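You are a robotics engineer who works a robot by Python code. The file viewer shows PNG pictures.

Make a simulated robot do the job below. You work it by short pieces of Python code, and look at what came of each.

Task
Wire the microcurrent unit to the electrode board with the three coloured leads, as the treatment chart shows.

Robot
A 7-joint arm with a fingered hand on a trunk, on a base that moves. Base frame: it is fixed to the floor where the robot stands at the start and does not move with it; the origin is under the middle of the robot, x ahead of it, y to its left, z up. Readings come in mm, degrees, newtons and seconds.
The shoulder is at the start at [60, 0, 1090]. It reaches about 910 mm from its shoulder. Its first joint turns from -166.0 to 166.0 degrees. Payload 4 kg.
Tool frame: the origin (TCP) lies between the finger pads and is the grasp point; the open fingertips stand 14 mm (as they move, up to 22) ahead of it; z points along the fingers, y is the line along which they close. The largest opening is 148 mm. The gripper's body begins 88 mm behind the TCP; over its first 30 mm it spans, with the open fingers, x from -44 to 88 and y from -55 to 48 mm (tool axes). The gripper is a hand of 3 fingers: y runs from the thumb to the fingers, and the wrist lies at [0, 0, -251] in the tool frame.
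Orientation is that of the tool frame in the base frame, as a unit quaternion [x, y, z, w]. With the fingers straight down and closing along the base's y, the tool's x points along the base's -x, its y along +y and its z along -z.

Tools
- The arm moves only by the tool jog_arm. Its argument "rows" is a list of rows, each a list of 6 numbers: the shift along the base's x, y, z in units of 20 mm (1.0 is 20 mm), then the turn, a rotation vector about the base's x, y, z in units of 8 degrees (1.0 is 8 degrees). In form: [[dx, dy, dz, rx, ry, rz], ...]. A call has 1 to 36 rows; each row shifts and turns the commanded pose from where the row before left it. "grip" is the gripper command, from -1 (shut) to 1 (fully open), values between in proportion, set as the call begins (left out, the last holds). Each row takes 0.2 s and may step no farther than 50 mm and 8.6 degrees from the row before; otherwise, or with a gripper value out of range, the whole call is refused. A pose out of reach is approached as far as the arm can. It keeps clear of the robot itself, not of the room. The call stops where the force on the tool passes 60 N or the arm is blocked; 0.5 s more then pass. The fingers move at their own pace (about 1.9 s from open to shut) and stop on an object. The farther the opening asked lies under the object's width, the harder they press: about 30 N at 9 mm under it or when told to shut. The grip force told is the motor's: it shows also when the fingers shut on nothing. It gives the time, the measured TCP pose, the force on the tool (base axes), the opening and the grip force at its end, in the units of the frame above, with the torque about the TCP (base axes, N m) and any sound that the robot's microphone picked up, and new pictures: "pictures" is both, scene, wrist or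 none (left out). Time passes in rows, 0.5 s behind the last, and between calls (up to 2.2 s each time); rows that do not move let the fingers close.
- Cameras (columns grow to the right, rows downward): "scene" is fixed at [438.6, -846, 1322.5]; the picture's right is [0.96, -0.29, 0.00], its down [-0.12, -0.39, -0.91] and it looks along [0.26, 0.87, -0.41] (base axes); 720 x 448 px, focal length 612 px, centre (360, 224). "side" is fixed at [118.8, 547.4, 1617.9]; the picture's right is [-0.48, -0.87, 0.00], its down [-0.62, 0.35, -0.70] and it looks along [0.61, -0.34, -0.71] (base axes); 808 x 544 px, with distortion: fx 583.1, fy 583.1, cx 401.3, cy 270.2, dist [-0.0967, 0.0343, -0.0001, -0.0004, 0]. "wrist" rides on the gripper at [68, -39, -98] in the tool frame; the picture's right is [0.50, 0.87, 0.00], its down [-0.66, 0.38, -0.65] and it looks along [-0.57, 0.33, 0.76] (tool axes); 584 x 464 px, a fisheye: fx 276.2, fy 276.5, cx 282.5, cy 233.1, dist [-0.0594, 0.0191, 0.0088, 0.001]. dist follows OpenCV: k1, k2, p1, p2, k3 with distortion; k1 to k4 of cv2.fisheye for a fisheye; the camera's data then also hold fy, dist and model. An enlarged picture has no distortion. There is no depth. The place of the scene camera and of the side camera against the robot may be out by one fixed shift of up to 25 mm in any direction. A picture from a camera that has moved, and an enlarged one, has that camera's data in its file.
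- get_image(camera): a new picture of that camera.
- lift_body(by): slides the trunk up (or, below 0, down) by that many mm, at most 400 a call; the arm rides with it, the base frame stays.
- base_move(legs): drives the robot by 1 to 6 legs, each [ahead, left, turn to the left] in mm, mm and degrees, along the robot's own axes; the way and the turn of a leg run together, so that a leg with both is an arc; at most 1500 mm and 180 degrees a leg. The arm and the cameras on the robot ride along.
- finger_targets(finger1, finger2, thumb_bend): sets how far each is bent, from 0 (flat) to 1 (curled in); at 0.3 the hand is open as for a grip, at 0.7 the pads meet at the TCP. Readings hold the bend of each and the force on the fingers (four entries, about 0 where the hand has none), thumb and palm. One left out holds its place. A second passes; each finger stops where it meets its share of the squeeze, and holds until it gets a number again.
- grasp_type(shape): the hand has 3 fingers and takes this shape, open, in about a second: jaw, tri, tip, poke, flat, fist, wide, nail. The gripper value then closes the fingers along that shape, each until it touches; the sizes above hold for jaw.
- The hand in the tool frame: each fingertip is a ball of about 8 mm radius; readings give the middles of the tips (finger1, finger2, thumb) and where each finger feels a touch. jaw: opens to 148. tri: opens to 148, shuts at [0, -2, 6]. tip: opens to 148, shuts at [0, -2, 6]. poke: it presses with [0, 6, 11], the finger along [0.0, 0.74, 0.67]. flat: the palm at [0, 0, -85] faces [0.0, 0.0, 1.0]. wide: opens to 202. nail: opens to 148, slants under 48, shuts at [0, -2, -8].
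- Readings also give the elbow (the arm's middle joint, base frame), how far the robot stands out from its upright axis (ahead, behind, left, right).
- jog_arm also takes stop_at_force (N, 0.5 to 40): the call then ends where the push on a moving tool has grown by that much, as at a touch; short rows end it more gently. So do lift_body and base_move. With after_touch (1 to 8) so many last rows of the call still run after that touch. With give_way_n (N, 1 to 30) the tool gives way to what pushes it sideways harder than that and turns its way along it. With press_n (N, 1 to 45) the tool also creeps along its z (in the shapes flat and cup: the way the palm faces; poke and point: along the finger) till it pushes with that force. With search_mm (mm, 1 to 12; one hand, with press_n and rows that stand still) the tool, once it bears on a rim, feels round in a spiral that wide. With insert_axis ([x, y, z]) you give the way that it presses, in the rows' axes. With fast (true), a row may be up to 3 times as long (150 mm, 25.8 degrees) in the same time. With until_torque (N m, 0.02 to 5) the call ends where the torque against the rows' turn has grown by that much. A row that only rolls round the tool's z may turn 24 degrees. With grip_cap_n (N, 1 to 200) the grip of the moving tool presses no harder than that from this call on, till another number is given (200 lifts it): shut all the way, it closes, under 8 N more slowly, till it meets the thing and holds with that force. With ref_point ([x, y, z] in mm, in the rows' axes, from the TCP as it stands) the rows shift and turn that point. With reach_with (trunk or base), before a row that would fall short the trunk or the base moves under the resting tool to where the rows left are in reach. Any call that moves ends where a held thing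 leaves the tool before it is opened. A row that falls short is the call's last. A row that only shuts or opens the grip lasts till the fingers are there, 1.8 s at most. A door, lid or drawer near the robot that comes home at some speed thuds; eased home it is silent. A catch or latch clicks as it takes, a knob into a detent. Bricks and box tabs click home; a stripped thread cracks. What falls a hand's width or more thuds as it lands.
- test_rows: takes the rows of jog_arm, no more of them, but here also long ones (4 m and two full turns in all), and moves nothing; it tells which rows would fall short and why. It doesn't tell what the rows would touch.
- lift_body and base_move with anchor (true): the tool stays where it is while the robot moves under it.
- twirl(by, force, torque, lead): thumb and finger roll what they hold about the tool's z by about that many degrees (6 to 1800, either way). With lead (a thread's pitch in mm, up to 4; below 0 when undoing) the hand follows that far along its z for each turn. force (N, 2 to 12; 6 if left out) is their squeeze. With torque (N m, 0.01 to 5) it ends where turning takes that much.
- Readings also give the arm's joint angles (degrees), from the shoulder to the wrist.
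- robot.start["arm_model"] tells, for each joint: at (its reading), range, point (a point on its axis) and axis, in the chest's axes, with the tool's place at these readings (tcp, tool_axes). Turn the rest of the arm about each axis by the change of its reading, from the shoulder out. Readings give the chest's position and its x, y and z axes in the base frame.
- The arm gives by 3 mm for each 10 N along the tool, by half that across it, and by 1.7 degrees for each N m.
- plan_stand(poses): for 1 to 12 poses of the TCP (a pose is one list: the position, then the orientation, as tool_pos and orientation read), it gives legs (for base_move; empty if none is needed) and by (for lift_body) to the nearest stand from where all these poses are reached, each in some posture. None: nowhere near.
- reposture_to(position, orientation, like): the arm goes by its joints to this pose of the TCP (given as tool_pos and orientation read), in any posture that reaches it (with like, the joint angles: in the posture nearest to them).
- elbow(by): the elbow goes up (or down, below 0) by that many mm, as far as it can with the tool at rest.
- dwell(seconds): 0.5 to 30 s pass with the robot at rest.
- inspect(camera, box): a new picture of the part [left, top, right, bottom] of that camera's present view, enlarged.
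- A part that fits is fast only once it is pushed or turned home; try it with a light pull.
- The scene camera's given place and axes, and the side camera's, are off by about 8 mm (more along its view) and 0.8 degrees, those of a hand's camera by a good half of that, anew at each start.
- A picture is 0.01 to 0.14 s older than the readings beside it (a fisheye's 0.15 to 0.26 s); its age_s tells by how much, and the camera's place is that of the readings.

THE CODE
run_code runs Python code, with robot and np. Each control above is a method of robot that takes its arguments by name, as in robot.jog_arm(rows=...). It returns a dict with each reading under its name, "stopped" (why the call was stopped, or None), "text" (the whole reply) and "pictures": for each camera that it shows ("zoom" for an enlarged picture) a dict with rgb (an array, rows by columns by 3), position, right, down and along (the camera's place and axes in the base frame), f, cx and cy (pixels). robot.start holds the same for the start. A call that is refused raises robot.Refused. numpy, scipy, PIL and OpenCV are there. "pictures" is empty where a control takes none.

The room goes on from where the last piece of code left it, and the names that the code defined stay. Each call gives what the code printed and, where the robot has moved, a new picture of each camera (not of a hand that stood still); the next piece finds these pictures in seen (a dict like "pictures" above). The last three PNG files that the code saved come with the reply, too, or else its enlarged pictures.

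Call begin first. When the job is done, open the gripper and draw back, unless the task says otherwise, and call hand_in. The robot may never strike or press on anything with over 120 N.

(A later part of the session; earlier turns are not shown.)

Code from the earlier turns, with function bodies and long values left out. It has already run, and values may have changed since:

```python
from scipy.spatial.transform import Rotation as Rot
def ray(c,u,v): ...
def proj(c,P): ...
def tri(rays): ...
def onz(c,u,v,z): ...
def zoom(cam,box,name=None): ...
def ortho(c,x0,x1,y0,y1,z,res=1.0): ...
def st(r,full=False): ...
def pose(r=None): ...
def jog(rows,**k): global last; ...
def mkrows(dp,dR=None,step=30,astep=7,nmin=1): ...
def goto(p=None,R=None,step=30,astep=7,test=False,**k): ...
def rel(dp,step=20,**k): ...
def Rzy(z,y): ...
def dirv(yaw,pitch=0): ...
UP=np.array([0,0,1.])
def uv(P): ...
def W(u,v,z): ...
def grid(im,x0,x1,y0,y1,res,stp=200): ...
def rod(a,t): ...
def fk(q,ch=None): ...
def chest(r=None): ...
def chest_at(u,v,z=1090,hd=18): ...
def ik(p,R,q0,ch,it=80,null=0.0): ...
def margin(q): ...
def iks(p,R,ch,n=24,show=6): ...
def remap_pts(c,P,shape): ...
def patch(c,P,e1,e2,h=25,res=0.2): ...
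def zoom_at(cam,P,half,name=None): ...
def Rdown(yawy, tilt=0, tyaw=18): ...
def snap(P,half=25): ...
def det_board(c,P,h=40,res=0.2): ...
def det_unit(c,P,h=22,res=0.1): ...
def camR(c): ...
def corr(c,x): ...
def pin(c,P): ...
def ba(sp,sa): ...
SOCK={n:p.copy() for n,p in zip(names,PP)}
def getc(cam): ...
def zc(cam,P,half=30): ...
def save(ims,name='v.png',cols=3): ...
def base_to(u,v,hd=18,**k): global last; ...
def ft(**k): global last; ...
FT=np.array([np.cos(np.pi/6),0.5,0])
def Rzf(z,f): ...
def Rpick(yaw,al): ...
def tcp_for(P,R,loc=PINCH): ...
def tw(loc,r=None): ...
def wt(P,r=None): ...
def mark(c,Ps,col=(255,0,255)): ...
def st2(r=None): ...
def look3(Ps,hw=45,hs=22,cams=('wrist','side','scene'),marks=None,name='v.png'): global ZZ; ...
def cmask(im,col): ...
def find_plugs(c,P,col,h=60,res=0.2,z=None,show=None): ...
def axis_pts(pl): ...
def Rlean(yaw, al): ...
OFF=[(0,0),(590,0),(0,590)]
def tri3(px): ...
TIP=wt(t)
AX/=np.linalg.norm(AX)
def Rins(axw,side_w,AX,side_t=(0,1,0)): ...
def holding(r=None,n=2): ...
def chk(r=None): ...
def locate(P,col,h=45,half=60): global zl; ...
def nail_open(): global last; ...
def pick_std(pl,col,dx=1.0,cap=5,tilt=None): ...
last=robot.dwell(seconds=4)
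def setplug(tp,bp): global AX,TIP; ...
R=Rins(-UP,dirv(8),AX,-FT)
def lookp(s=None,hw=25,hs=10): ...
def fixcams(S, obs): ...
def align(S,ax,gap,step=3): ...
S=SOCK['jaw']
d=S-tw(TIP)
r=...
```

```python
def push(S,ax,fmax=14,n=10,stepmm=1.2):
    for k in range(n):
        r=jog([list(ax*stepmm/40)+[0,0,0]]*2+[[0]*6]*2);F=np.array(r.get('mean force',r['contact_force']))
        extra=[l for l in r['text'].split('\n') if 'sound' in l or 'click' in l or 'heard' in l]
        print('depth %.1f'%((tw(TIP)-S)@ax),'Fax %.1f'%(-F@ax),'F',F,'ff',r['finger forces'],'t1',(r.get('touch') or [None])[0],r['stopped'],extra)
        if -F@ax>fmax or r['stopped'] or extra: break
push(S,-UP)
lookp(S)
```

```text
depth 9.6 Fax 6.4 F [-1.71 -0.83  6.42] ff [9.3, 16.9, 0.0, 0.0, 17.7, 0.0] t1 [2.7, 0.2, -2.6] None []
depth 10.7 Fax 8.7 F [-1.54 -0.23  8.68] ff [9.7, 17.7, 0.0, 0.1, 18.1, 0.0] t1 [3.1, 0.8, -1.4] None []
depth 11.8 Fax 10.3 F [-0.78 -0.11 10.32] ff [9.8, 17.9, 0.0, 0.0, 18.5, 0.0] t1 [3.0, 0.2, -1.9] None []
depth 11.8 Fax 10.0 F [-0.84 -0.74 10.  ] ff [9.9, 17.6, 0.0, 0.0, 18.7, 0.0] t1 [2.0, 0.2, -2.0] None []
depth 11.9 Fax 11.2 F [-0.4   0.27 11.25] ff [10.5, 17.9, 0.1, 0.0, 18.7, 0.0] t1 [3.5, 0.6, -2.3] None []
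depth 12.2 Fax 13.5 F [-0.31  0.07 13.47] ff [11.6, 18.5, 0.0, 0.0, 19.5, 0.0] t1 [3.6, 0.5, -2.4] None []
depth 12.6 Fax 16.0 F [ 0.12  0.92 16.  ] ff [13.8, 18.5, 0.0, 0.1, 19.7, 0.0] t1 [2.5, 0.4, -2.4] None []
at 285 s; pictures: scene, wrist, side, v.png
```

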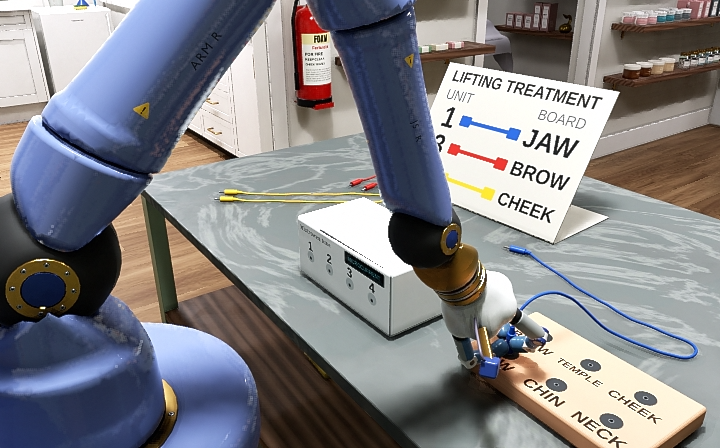

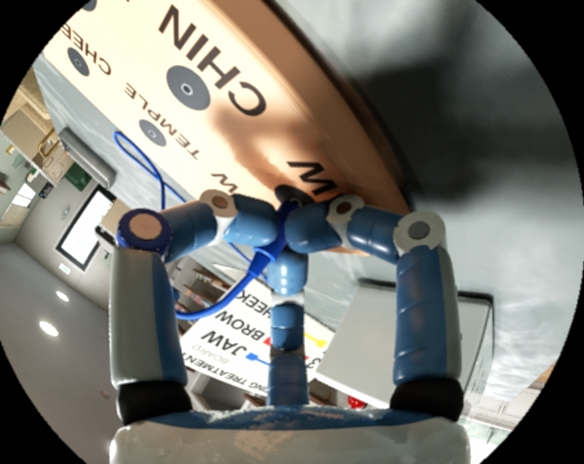

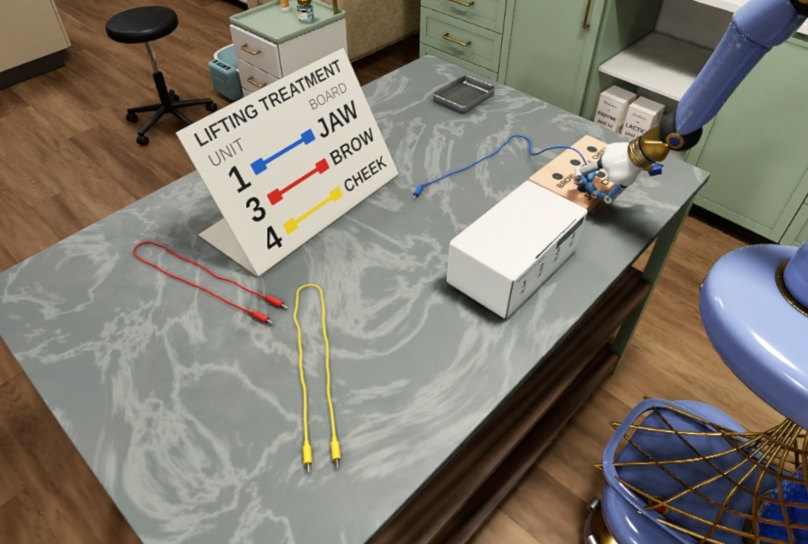

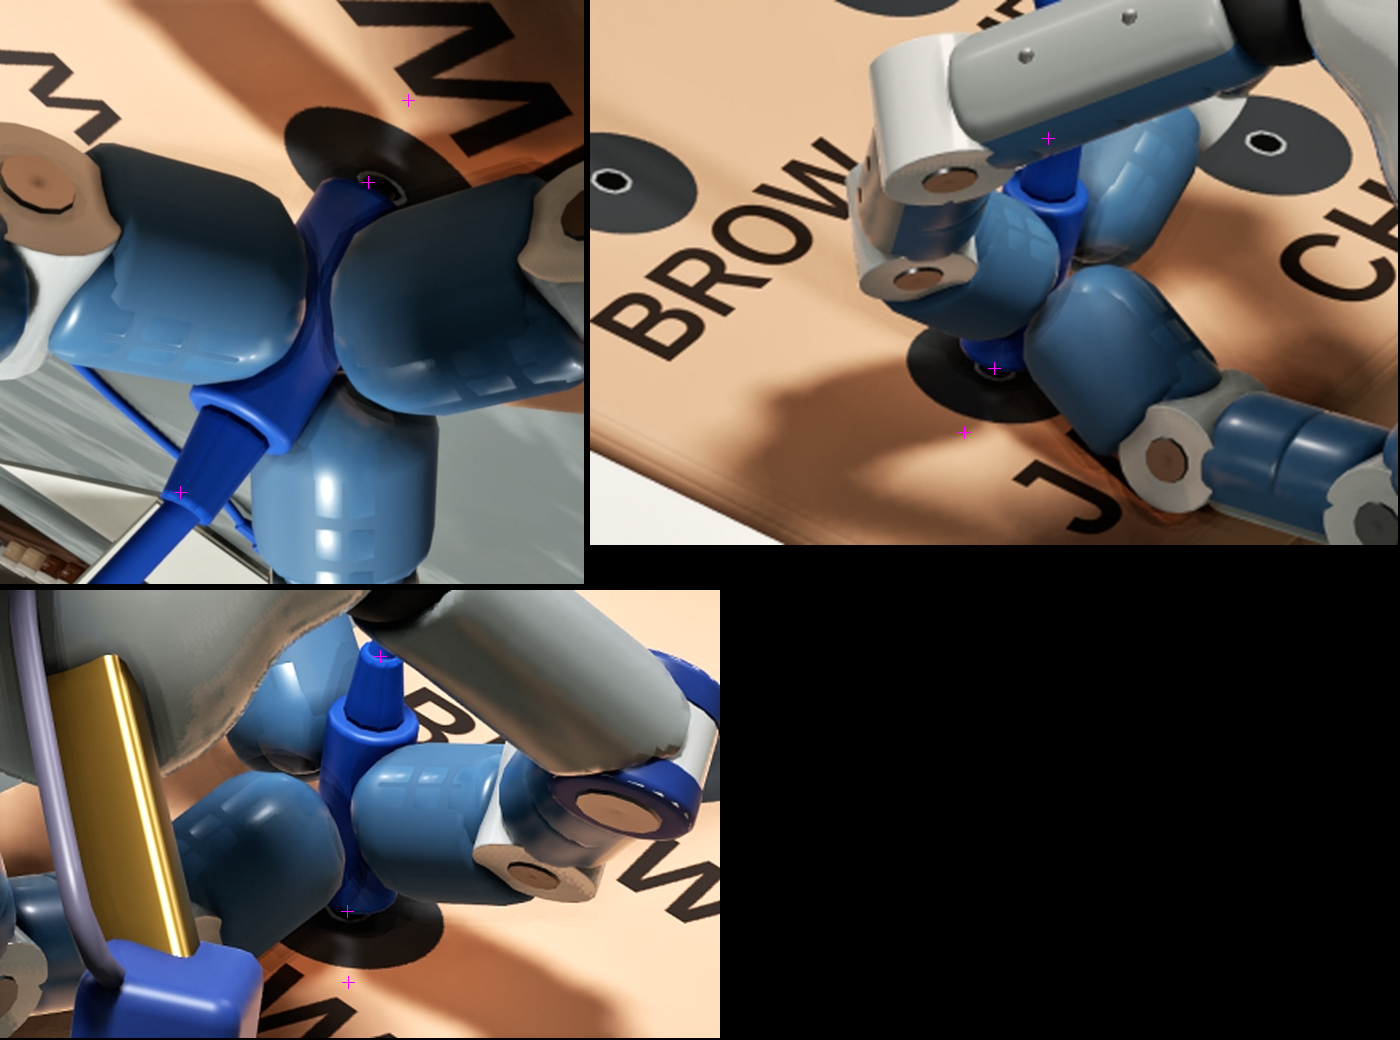

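```python
r=rel([0,0,3.5],step=1.2);st2()
r=jog(mkrows(np.array([0,0,5.]),None,0.8),grip=-0.7);st2()
back=-pose()[1].apply([0,0,1]);back[2]=0;back/=np.linalg.norm(back)
r=rel(back*12+[0,0,8],step=3);st2()
r=rel(back*35+[0,0,25],step=8);st2()
robot.dwell(seconds=0.5)
P=np.array([S,S+[0,0,28],S+[0,0,39]]);look3(P,hw=25,hs=10,marks=P);
```

```text
t 285.3 pos [ 819.  -270.1  846.5] F [-0.5 -0.4  8. ] M [-0.02  0.1  -0.03] w 8.5 gf 14.4 stopped None
  bend [0.75, 0.73, 0.6] ff [11.0, 17.5, 0.0, 0.0, 19.5, 0.1] tips [[6.6, 3.8, -9.1], [-11.3, 5.4, -7.7], [0.7, -13.8, -7.7]] touch [[3.7, -0.6, -2.7], [-8.8, -0.2, -2.5], [-3.6, -9.4, -3.1]]
t 288.4 pos [ 817.7 -269.1  851.5] F [-1.7  1.   9.3] M [-0.02  0.34 -0.03] w 23.9 gf 0.0 stopped None
  bend [0.66, 0.7, 0.57] ff [8.9, 0.1, 0.1, 0.0, 0.1, 0.0] tips [[19.6, 11.3, -6.4], [-15.9, 9.3, -8.4], [0.1, -18.8, -7.7]] touch [[36.0, 21.0, -6.0], None, None]
t 289.8 pos [ 807.3 -274.5  856. ] F [ 0.  -0.4 -0.5] M [-0.01  0.02 -0.01] w 23.1 gf 0.1 stopped None
  bend [0.69, 0.7, 0.57] ff [0.1, 0.1, 0.0, 0.0, 0.0, 0.0] tips [[17.0, 10.1, -7.9], [-15.9, 9.3, -8.4], [0.1, -18.8, -7.7]] touch None
t 291.3 pos [ 773.2 -285.5  880.5] F [ 0.4  0.7 -0.2] M [ 0.    0.01 -0.01] w 23.1 gf 0.0 stopped None
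  bend [0.69, 0.7, 0.57] ff [0.0, 0.0, 0.1, 0.0, 0.1, 0.1] tips [[17.0, 10.1, -7.9], [-15.9, 9.3, -8.4], [0.1, -18.8, -7.7]] touch None
at 292 s; pictures: scene, wrist, side, v.png
```

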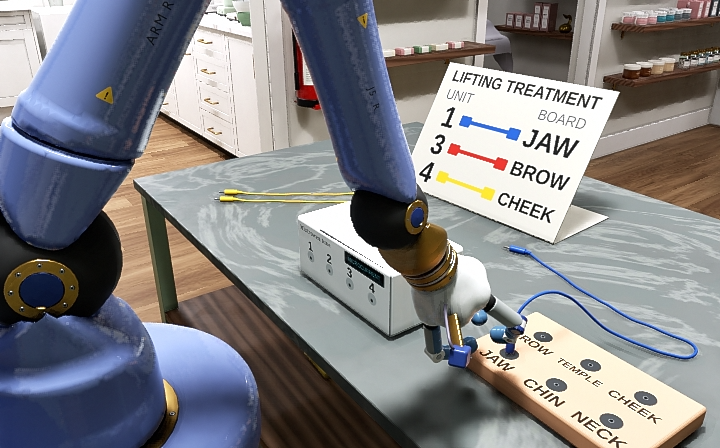

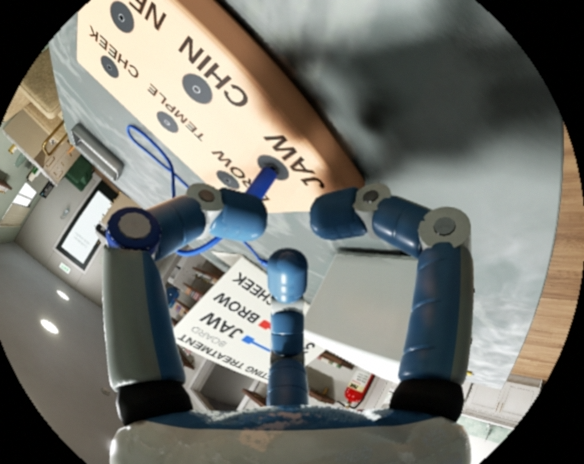

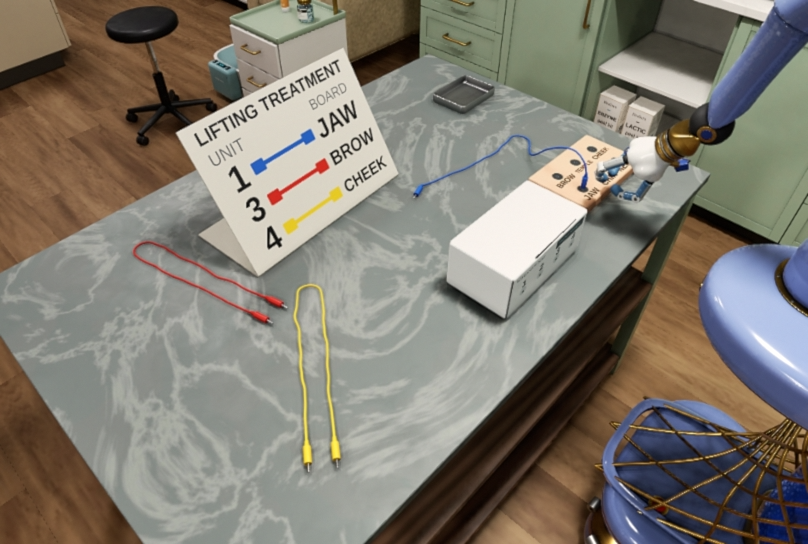

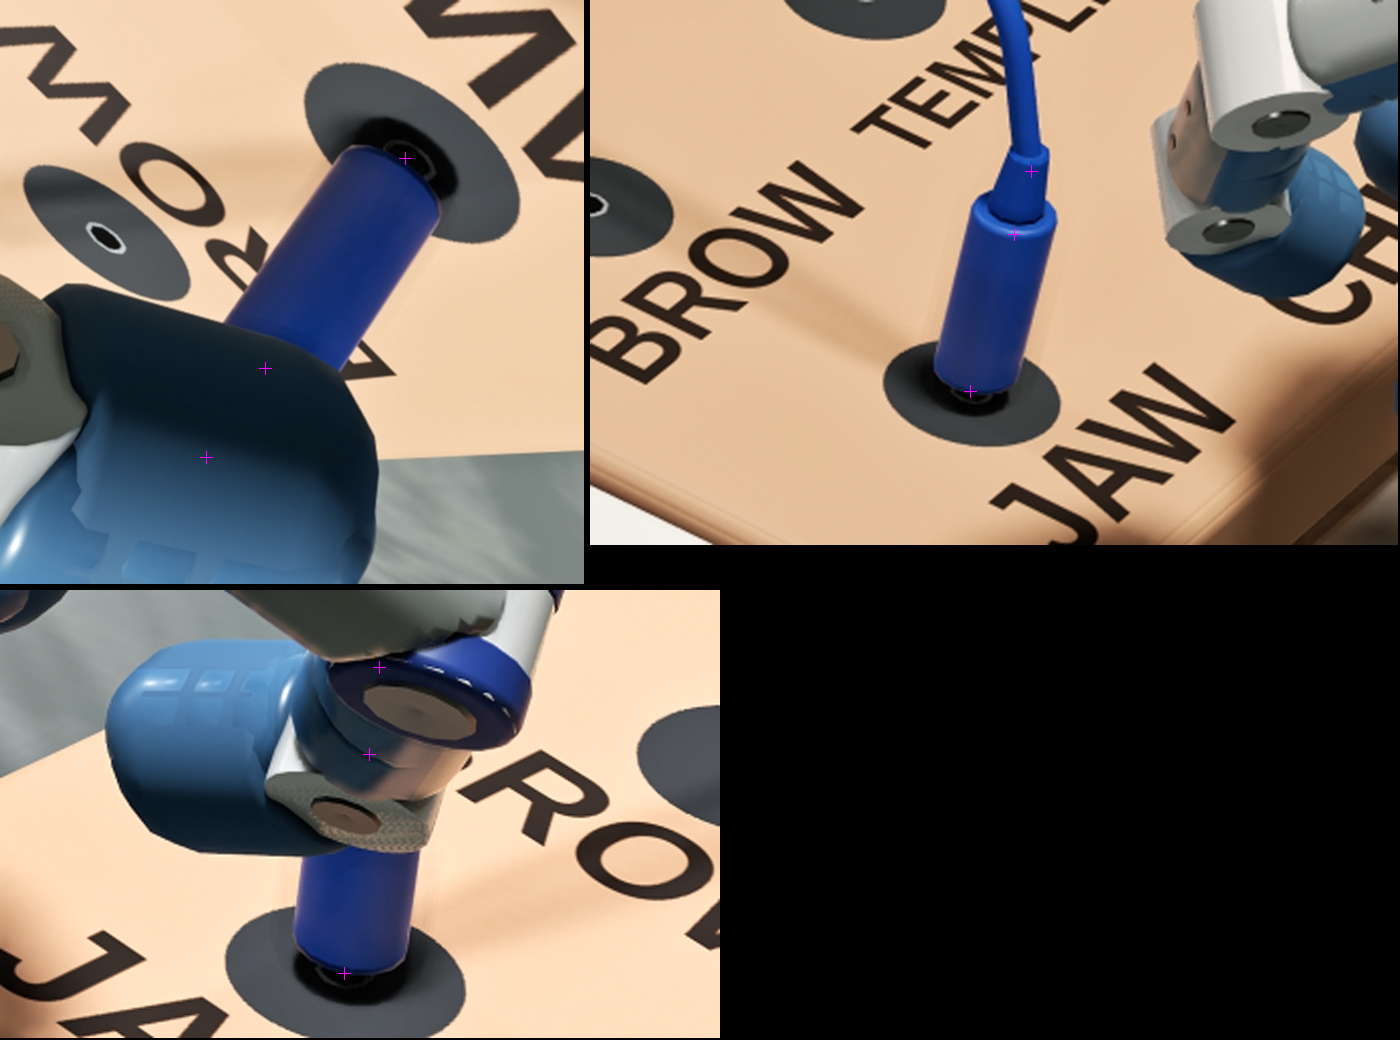

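```python
r=rel(back*15+[0,0,50],step=15)
last=robot.grasp_type(shape='jaw');r=jog([[0]*6]*2,grip=-0.45,grip_cap_n=200);st2()
R=Rzf(-UP,back);JP6=np.array([0,0,6.])
C=S+[0,0,23]
r=goto(tcp_for(C+back*50+[0,0,15],R,JP6),R,step=12,astep=5);st(r,True)
r=goto(tcp_for(C+back*30,R,JP6),R,step=8)
r=goto(tcp_for(C,R,JP6),R,step=5,stop_at_force=3);st2()
r=goto(tcp_for(C,R,JP6),R,step=5);robot.dwell(seconds=0.5)
look3(P,hw=35,hs=14,marks=np.vstack([P,tw(np.array(last['fingertips']))]));
```

```text
t 296.4 pos [ 759.6 -293.   930.6] F [ 0.6  0.  -0.4] M [0.02 0.01 0.  ] w 38.5 gf 0.2 stopped None
  bend [0.64, 0.63, 0.59] ff [0.0, 0.0, 0.1, 0.1, 0.0, 0.0] tips [[18.1, 11.0, 3.9], [-18.7, 11.3, 3.8], [0.2, -25.9, 4.8]] touch None
t 298.5 pos [ 774.3 -283.4  879.2] F [-0.2 -1.6 -0.3] M [ 0.   -0.03  0.  ] w 41.6 gf 0.1 stopped None
  bend [0.59, 0.59, 0.59] ff [0.1, 0.0, 0.0, 0.0, 0.0, 0.0] tips [[24.2, 13.8, 6.0], [-24.4, 13.7, 7.1], [0.0, -27.4, 5.7]] q [46.1, 42.3, 48.1, 108.5, -41.2, 48.7, -96.4]
t 301.6 pos [ 823.1 -272.2  862.3] F [0.  0.4 1. ] M [-0.01  0.03  0.02] w 41.6 gf 0.1 stopped None
  bend [0.59, 0.59, 0.59] ff [0.0, 0.0, 0.0, 0.0, 0.1, 0.0] tips [[24.2, 13.8, 6.0], [-24.4, 13.7, 7.1], [0.0, -27.4, 5.7]] touch None
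at 303 s; pictures: scene, wrist, side, v.png
```

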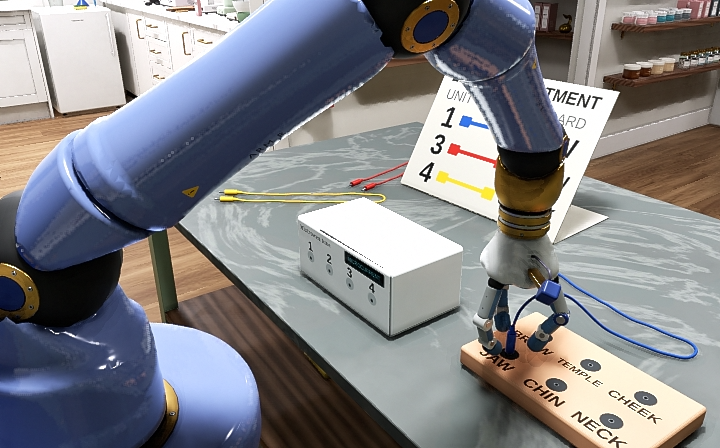

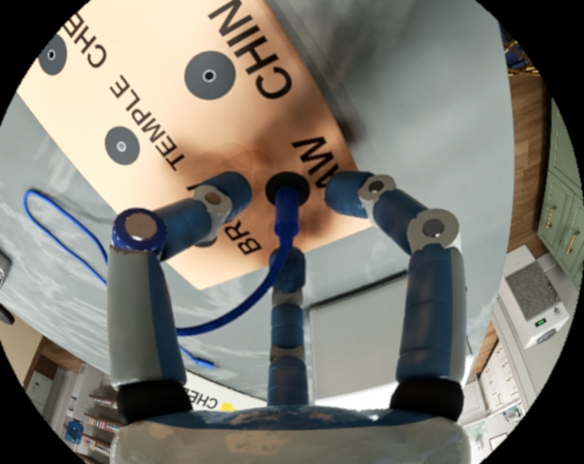

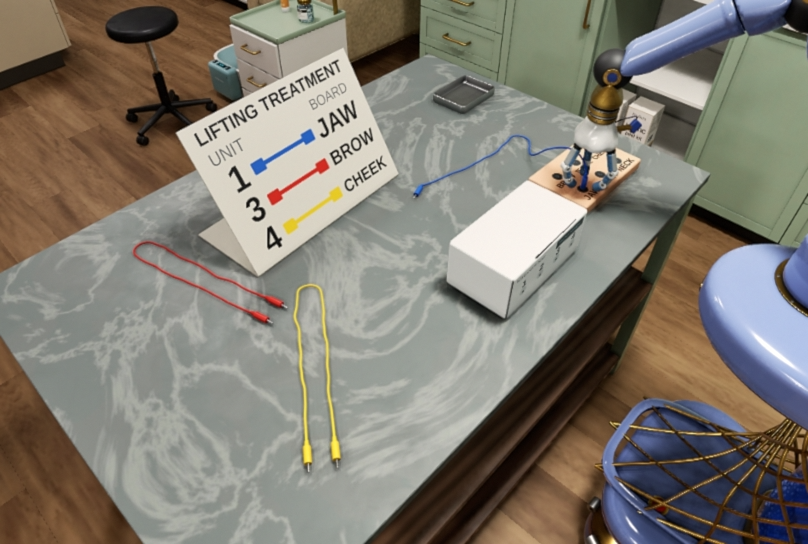

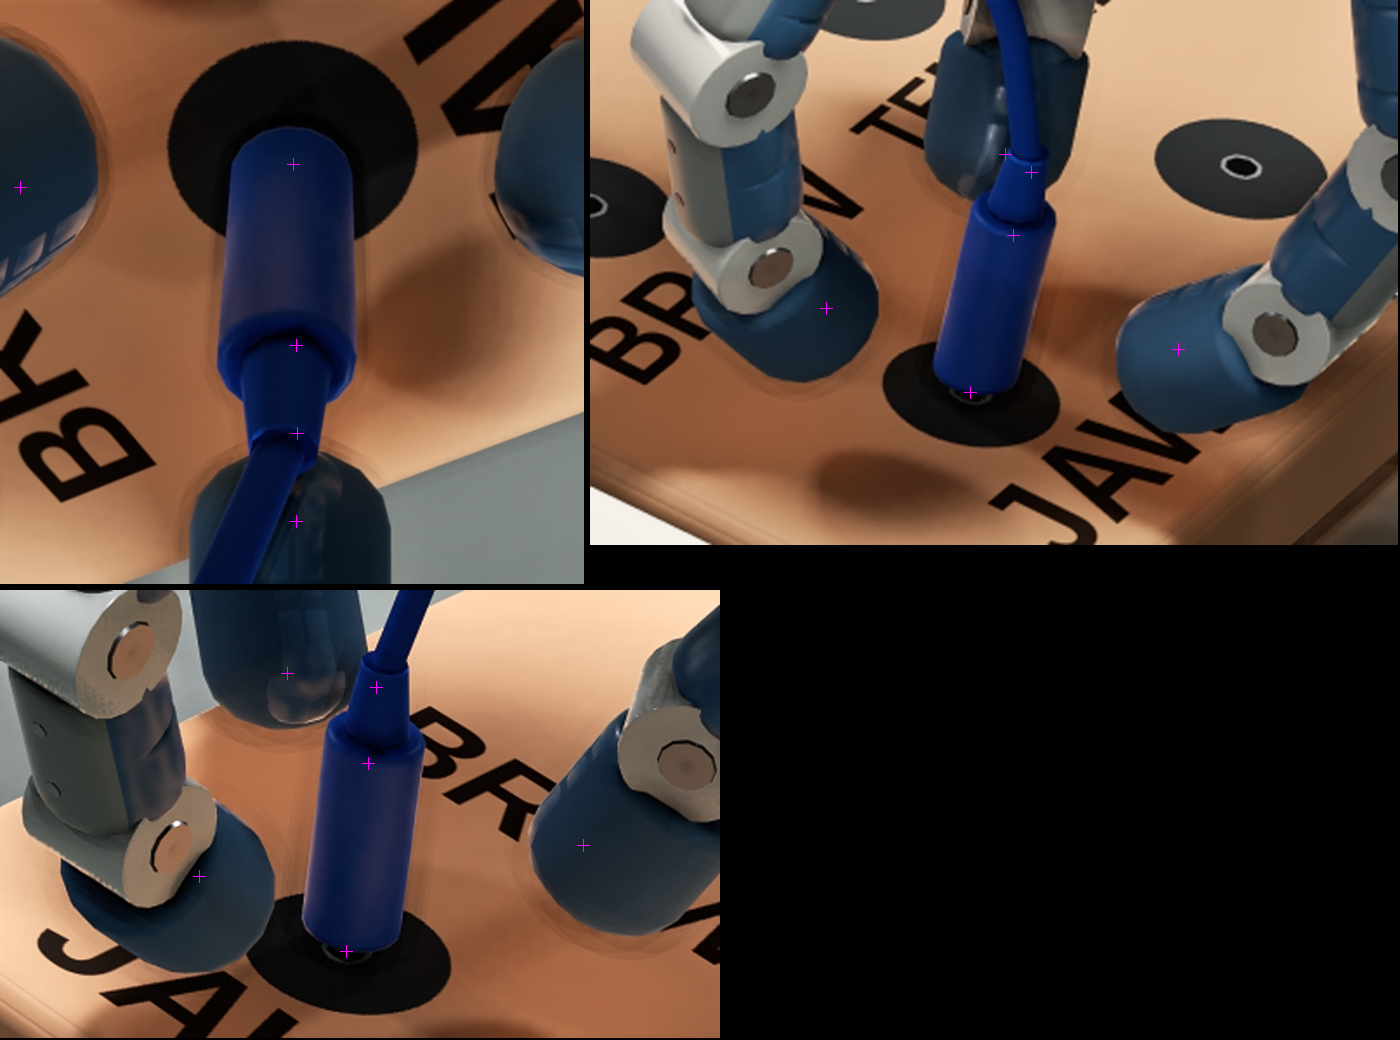

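```python
r=rel(1.0*dirv(60),step=2)
r=jog([[0]*6]*6,grip=-1,grip_cap_n=20);st2()
TIP=wt(S+[0,0,-10]);AX=np.array([0,0,1.])
push(S,-UP,fmax=22,n=12,stepmm=1.3)
look3(P,hw=35,hs=14,marks=P);
```

```text
t 305.8 pos [ 822.3 -270.6  859.7] F [ 1.1 -0.2 -1.1] M [-0.01 -0.01 -0.01] w 7.5 gf 13.5 stopped None
  bend [0.68, 0.7, 0.68] ff [12.6, 11.1, 0.0, 0.0, 12.9, 0.0] tips [[11.6, 5.7, 5.7], [-8.2, 5.4, 5.3], [-0.2, -10.6, 5.4]] touch [[7.4, 3.2, 6.5], [-3.9, 2.4, 5.5], [1.3, -5.9, 6.3]]
depth 10.1 Fax 0.6 F [ 1.28 -0.56  0.56] ff [12.4, 11.3, 0.1, 0.0, 13.6, 0.0] t1 [6.9, 3.2, 6.8] None []
depth 10.3 Fax 2.5 F [ 1.46 -1.33  2.54] ff [19.3, 16.9, 0.1, 0.0, 20.8, 0.1] t1 [7.5, 3.1, 5.9] None []
depth 10.5 Fax 5.5 F [ 0.92 -0.85  5.52] ff [20.5, 17.4, 0.0, 0.0, 20.3, 0.0] t1 [6.9, 3.1, 4.7] None []
depth 10.2 Fax 7.6 F [0.57 0.43 7.61] ff [20.6, 18.1, 0.0, 0.1, 20.4, 0.0] t1 [6.3, 3.5, 5.7] None []
depth 10.5 Fax 10.8 F [ 0.28 -1.53 10.85] ff [21.6, 17.6, 0.0, 0.0, 20.7, 0.1] t1 [6.7, 3.1, 5.4] None []
depth 12.4 Fax 8.9 F [-0.04 -2.2   8.86] ff [22.5, 17.1, 0.0, 0.0, 21.5, 0.1] t1 [7.2, 3.2, 4.5] None []
depth 15.0 Fax 10.6 F [ 0.56 -1.37 10.62] ff [22.4, 17.8, 0.0, 0.0, 21.7, 0.1] t1 [6.9, 3.4, 5.5] None ['heard: snap']
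at 313 s; pictures: scene, wrist, side, v.png
```

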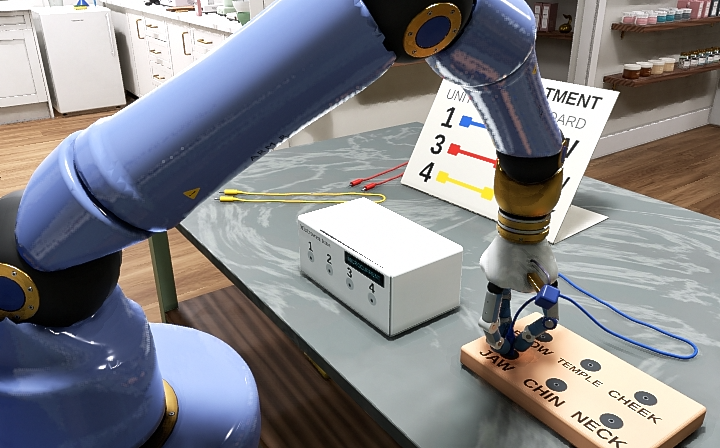

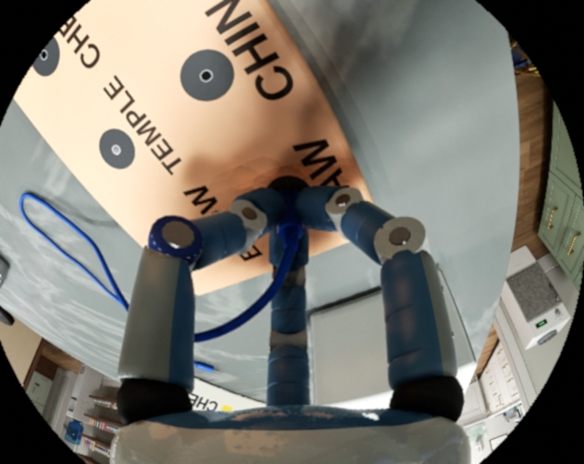

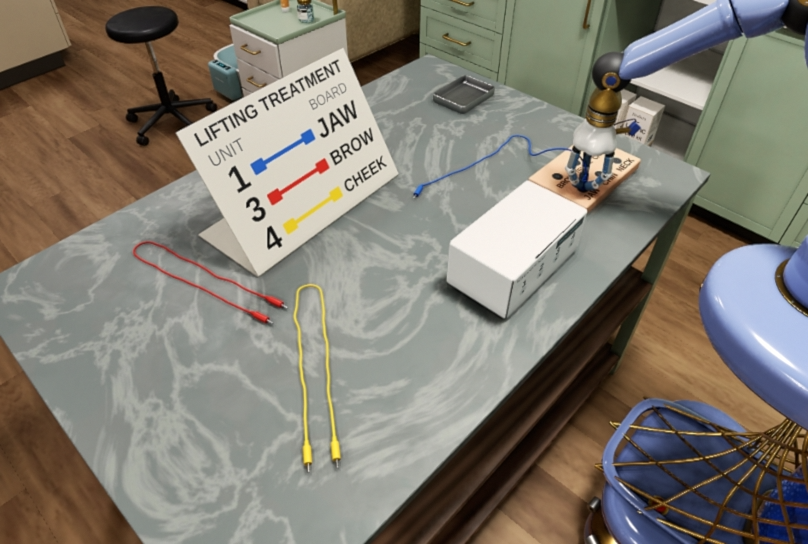

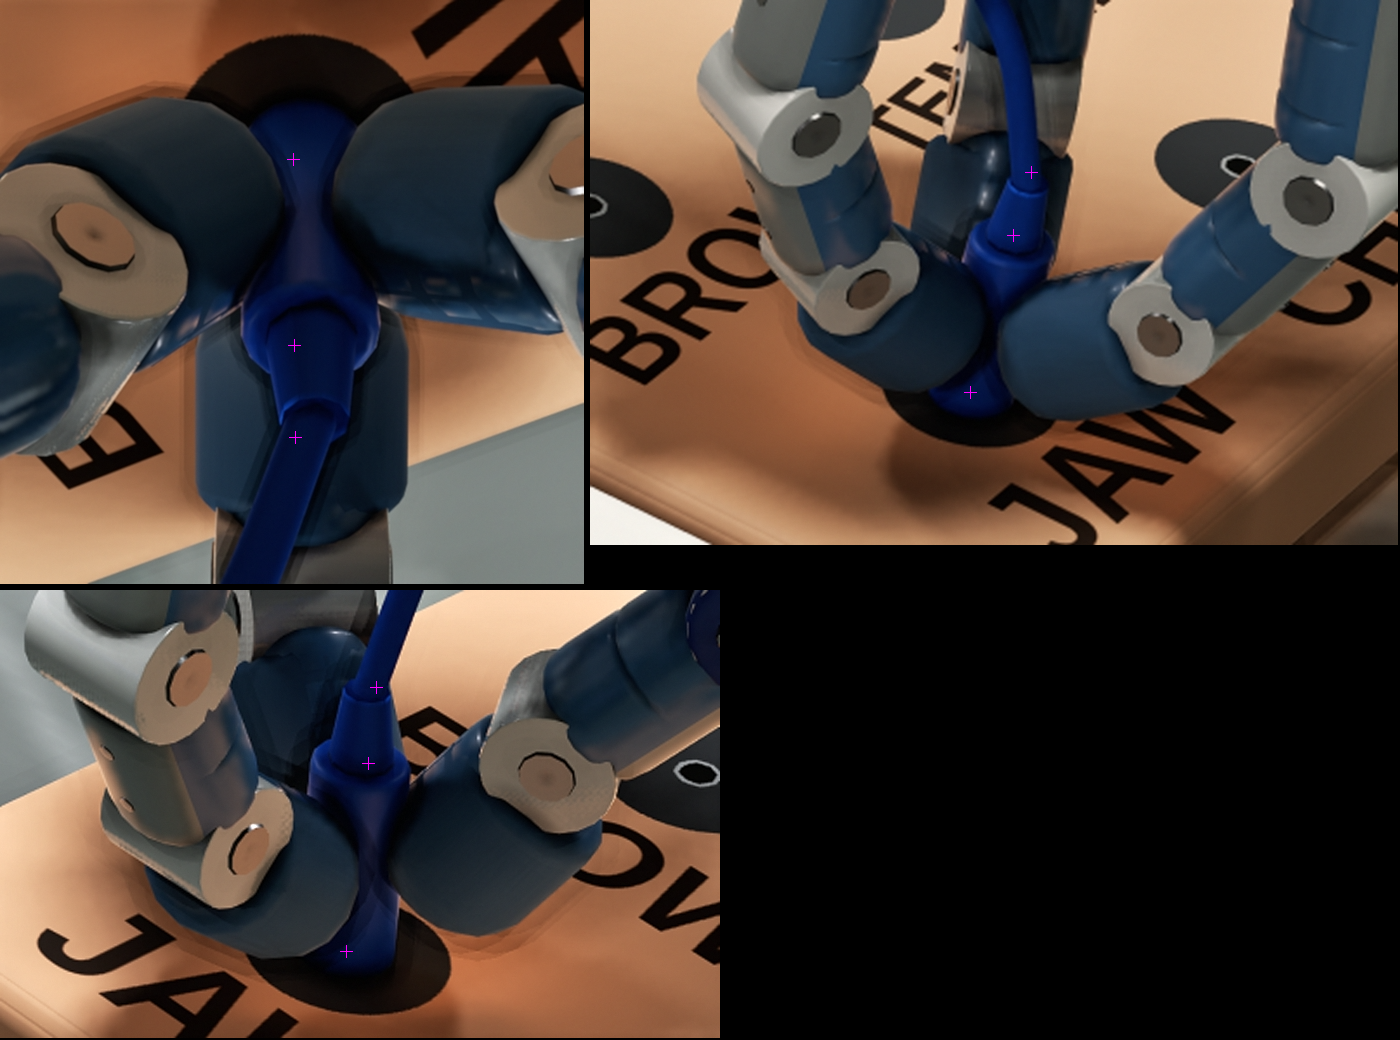

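```python
push(S,-UP,fmax=14,n=3,stepmm=1.0)
def pulltest(S,ax,f=2.5):
    for k in range(10):
        r=jog([list(-ax*1.1/40)+[0,0,0]]*2+[[0]*6]*2);F=np.array(r.get('mean force',r['contact_force']))
        print(' pull: depth %.1f Fax %.1f'%((tw(TIP)-S)@ax,-F@ax),r.get('heard'))
        if F@ax>f: break
    jog([list(ax*1.1/40)+[0,0,0]]*2+[[0]*6]*1)
pulltest(S,-UP,2.0)
r=jog([[0]*6]*2,grip=-0.45);st2()
r=rel(back*45+[0,0,8],step=6);r=rel(back*15+[0,0,60],step=15);st2();robot.dwell(seconds=0.5)
look3(P,hw=25,hs=10,marks=P);
```

```text
depth 15.1 Fax 11.3 F [ 1.14 -1.05 11.34] ff [22.8, 17.7, 0.1, 0.0, 21.7, 0.0] t1 [6.4, 2.8, 4.6] None []
depth 15.4 Fax 16.3 F [ 1.93 -2.89 16.33] ff [23.5, 17.0, 0.1, 0.0, 23.7, 0.0] t1 [7.1, 2.8, 4.9] None []
 pull: depth 15.3 Fax 12.3 None
 pull: depth 15.0 Fax 9.2 None
 pull: depth 14.8 Fax 6.3 None
 pull: depth 14.6 Fax 3.8 None
 pull: depth 14.5 Fax 1.5 None
 pull: depth 14.0 Fax 0.1 None
 pull: depth 13.8 Fax 0.0 None
 pull: depth 13.5 Fax -1.1 None
 pull: depth 12.1 Fax -3.5 None
t 329.9 pos [ 821.8 -268.9  858.7] F [ 0.5 -0.1  0.5] M [-0.02  0.    0.01] w 41.2 gf 0.1 stopped None
  bend [0.59, 0.59, 0.58] ff [0.0, 0.0, 0.0, 0.1, 0.0, 0.1] tips [[24.3, 13.8, 5.7], [-23.6, 13.9, 6.3], [0.3, -29.2, 4.5]] touch None
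t 333.3 pos [ 765.5 -288.8  926.2] F [ 0.   0.  -0.5] M [-0.01  0.01  0.01] w 41.2 gf 0.0 stopped None
  bend [0.59, 0.59, 0.58] ff [0.1, 0.0, 0.0, 0.0, 0.1, 0.1] tips [[24.3, 13.8, 5.7], [-23.6, 13.9, 6.3], [0.3, -29.2, 4.5]] touch None
at 334 s; pictures: scene, wrist, side, v.png
```

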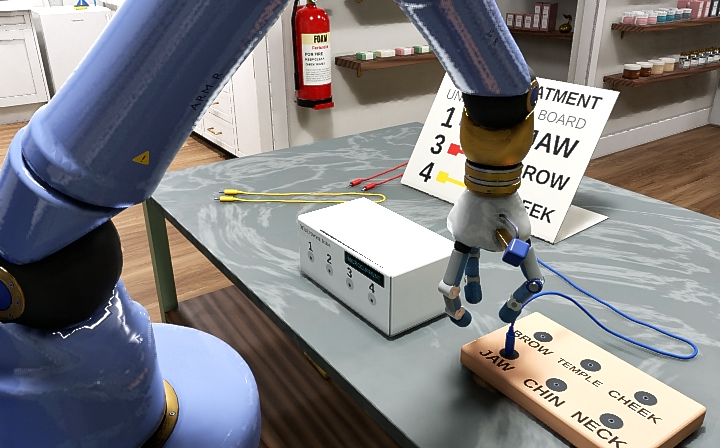

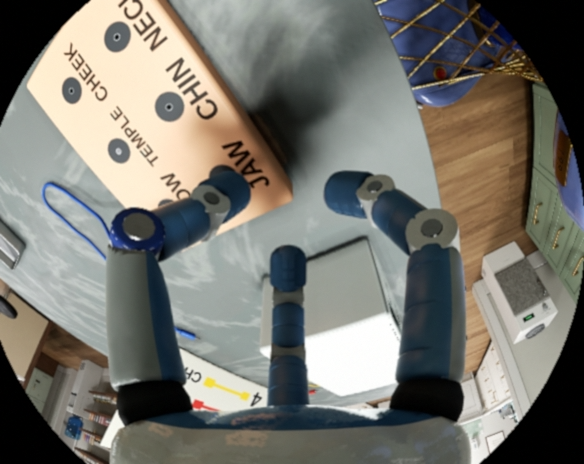

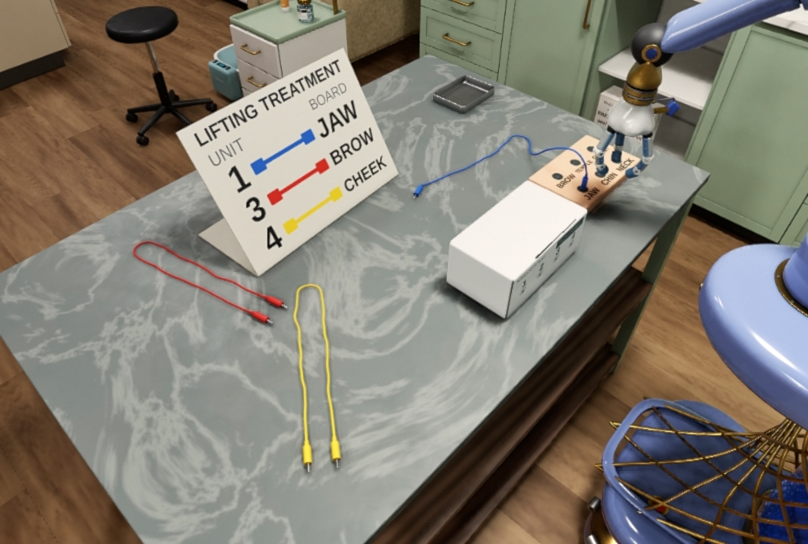

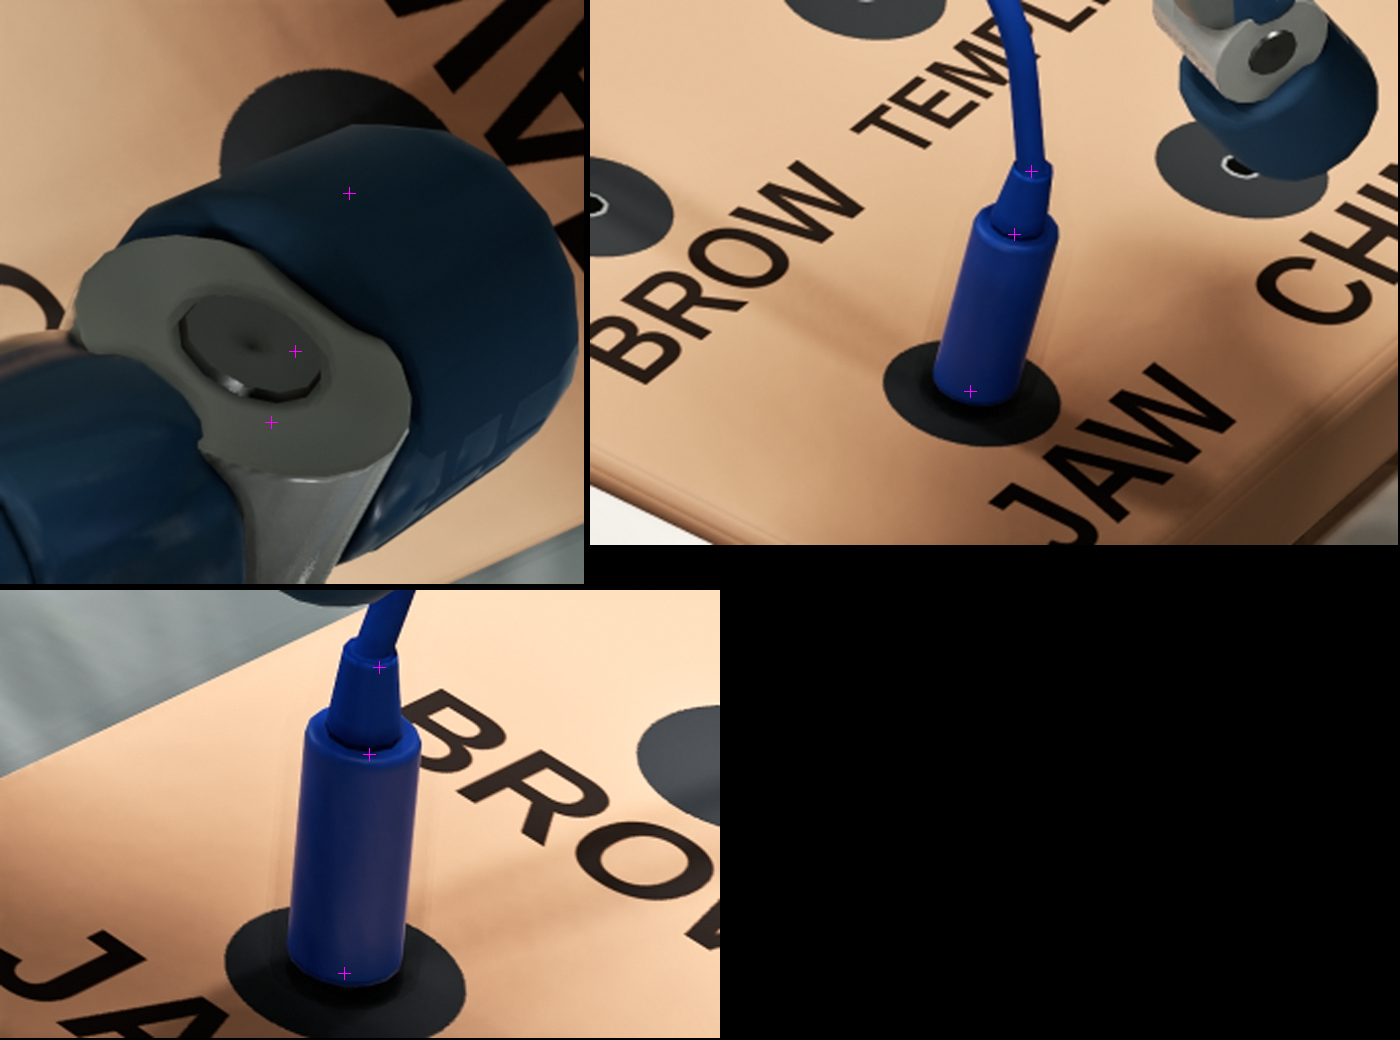

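```python
def unload(ax,f=1.5,S=None):
    for k in range(8):
        F=np.array(last.get('mean force',last['contact_force']));fa=-F@ax
        if fa<f+1: break
        d=min(2.5,(fa-f)*0.27);jog([list(-ax*d/40)+[0,0,0]]*2+[[0]*6]*2)
    print('unloaded to %.1f'%fa)
C=S+[0,0,21]
r=goto(tcp_for(C+back*45+[0,0,8],R,JP6),R,step=12)
r=goto(tcp_for(C+dirv(60)*0.5,R,JP6),R,step=5)
r=jog([[0]*6]*6,grip=-1,grip_cap_n=15);st2()
TIP=wt(S+[0,0,-12.5])
push(S,-UP,fmax=12,n=10,stepmm=1.2)
z1=zc('side',P,10)
unload(-UP);z2=zc('side',P,10)
r=jog([[0]*6]*2,grip=-0.45)
r=rel(back*45+[0,0,8],step=6);r=rel(back*15+[0,0,60],step=15);robot.dwell(seconds=2)
z3=zc('side',P,10);z4=zc('scene',P,10)
save([mark(z,P) for z in (z1,z2,z3,z4)],cols=2)
```

```text
t 340.6 pos [ 824.8 -270.   859.6] F [ 0.8  0.3 -0.2] M [ 0.03  0.   -0.01] w 5.3 gf 10.6 stopped None
  bend [0.66, 0.7, 0.69] ff [10.4, 10.7, 0.0, 0.0, 7.8, 0.0] tips [[14.6, 6.8, 6.1], [-7.1, 3.9, 6.6], [0.0, -8.3, 5.3]] touch [[8.9, 5.1, 6.0], [-2.8, 1.8, 6.7], [2.1, -3.4, 5.6]]
depth 13.1 Fax 2.4 F [ 1.93 -0.02  2.4 ] ff [14.7, 14.7, 0.0, 0.0, 10.8, 0.0] t1 [9.2, 5.7, 6.1] None []
depth 13.4 Fax 6.0 F [1.27 0.18 6.04] ff [16.1, 16.0, 0.0, 0.0, 11.0, 0.1] t1 [9.2, 5.8, 6.1] None []
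depth 13.6 Fax 7.9 F [0.75 0.05 7.88] ff [17.3, 16.2, 0.0, 0.1, 11.0, 0.0] t1 [9.4, 6.5, 6.5] None []
depth 14.2 Fax 9.4 F [ 1.27 -0.08  9.45] ff [18.1, 17.2, 0.0, 0.0, 11.0, 0.0] t1 [8.3, 6.0, 5.2] None []
depth 14.9 Fax 9.2 F [1.48 1.07 9.2 ] ff [18.3, 17.8, 0.0, 0.0, 9.9, 0.0] t1 [9.0, 6.1, 5.1] None []
depth 16.7 Fax 10.2 F [ 1.87  1.33 10.21] ff [17.9, 18.5, 0.0, 0.1, 9.5, 0.1] t1 [8.8, 5.7, 4.9] None []
depth 16.8 Fax 10.9 F [ 3.34  1.14 10.91] ff [17.3, 18.6, 0.0, 0.1, 10.0, 0.0] t1 [8.8, 5.5, 5.9] None []
depth 17.0 Fax 13.1 F [ 2.74 -0.34 13.11] ff [17.8, 17.8, 0.1, 0.0, 10.9, 0.0] t1 [8.5, 5.9, 3.9] None []
unloaded to 1.6
at 359 s; pictures: scene, wrist, side, v.png
```

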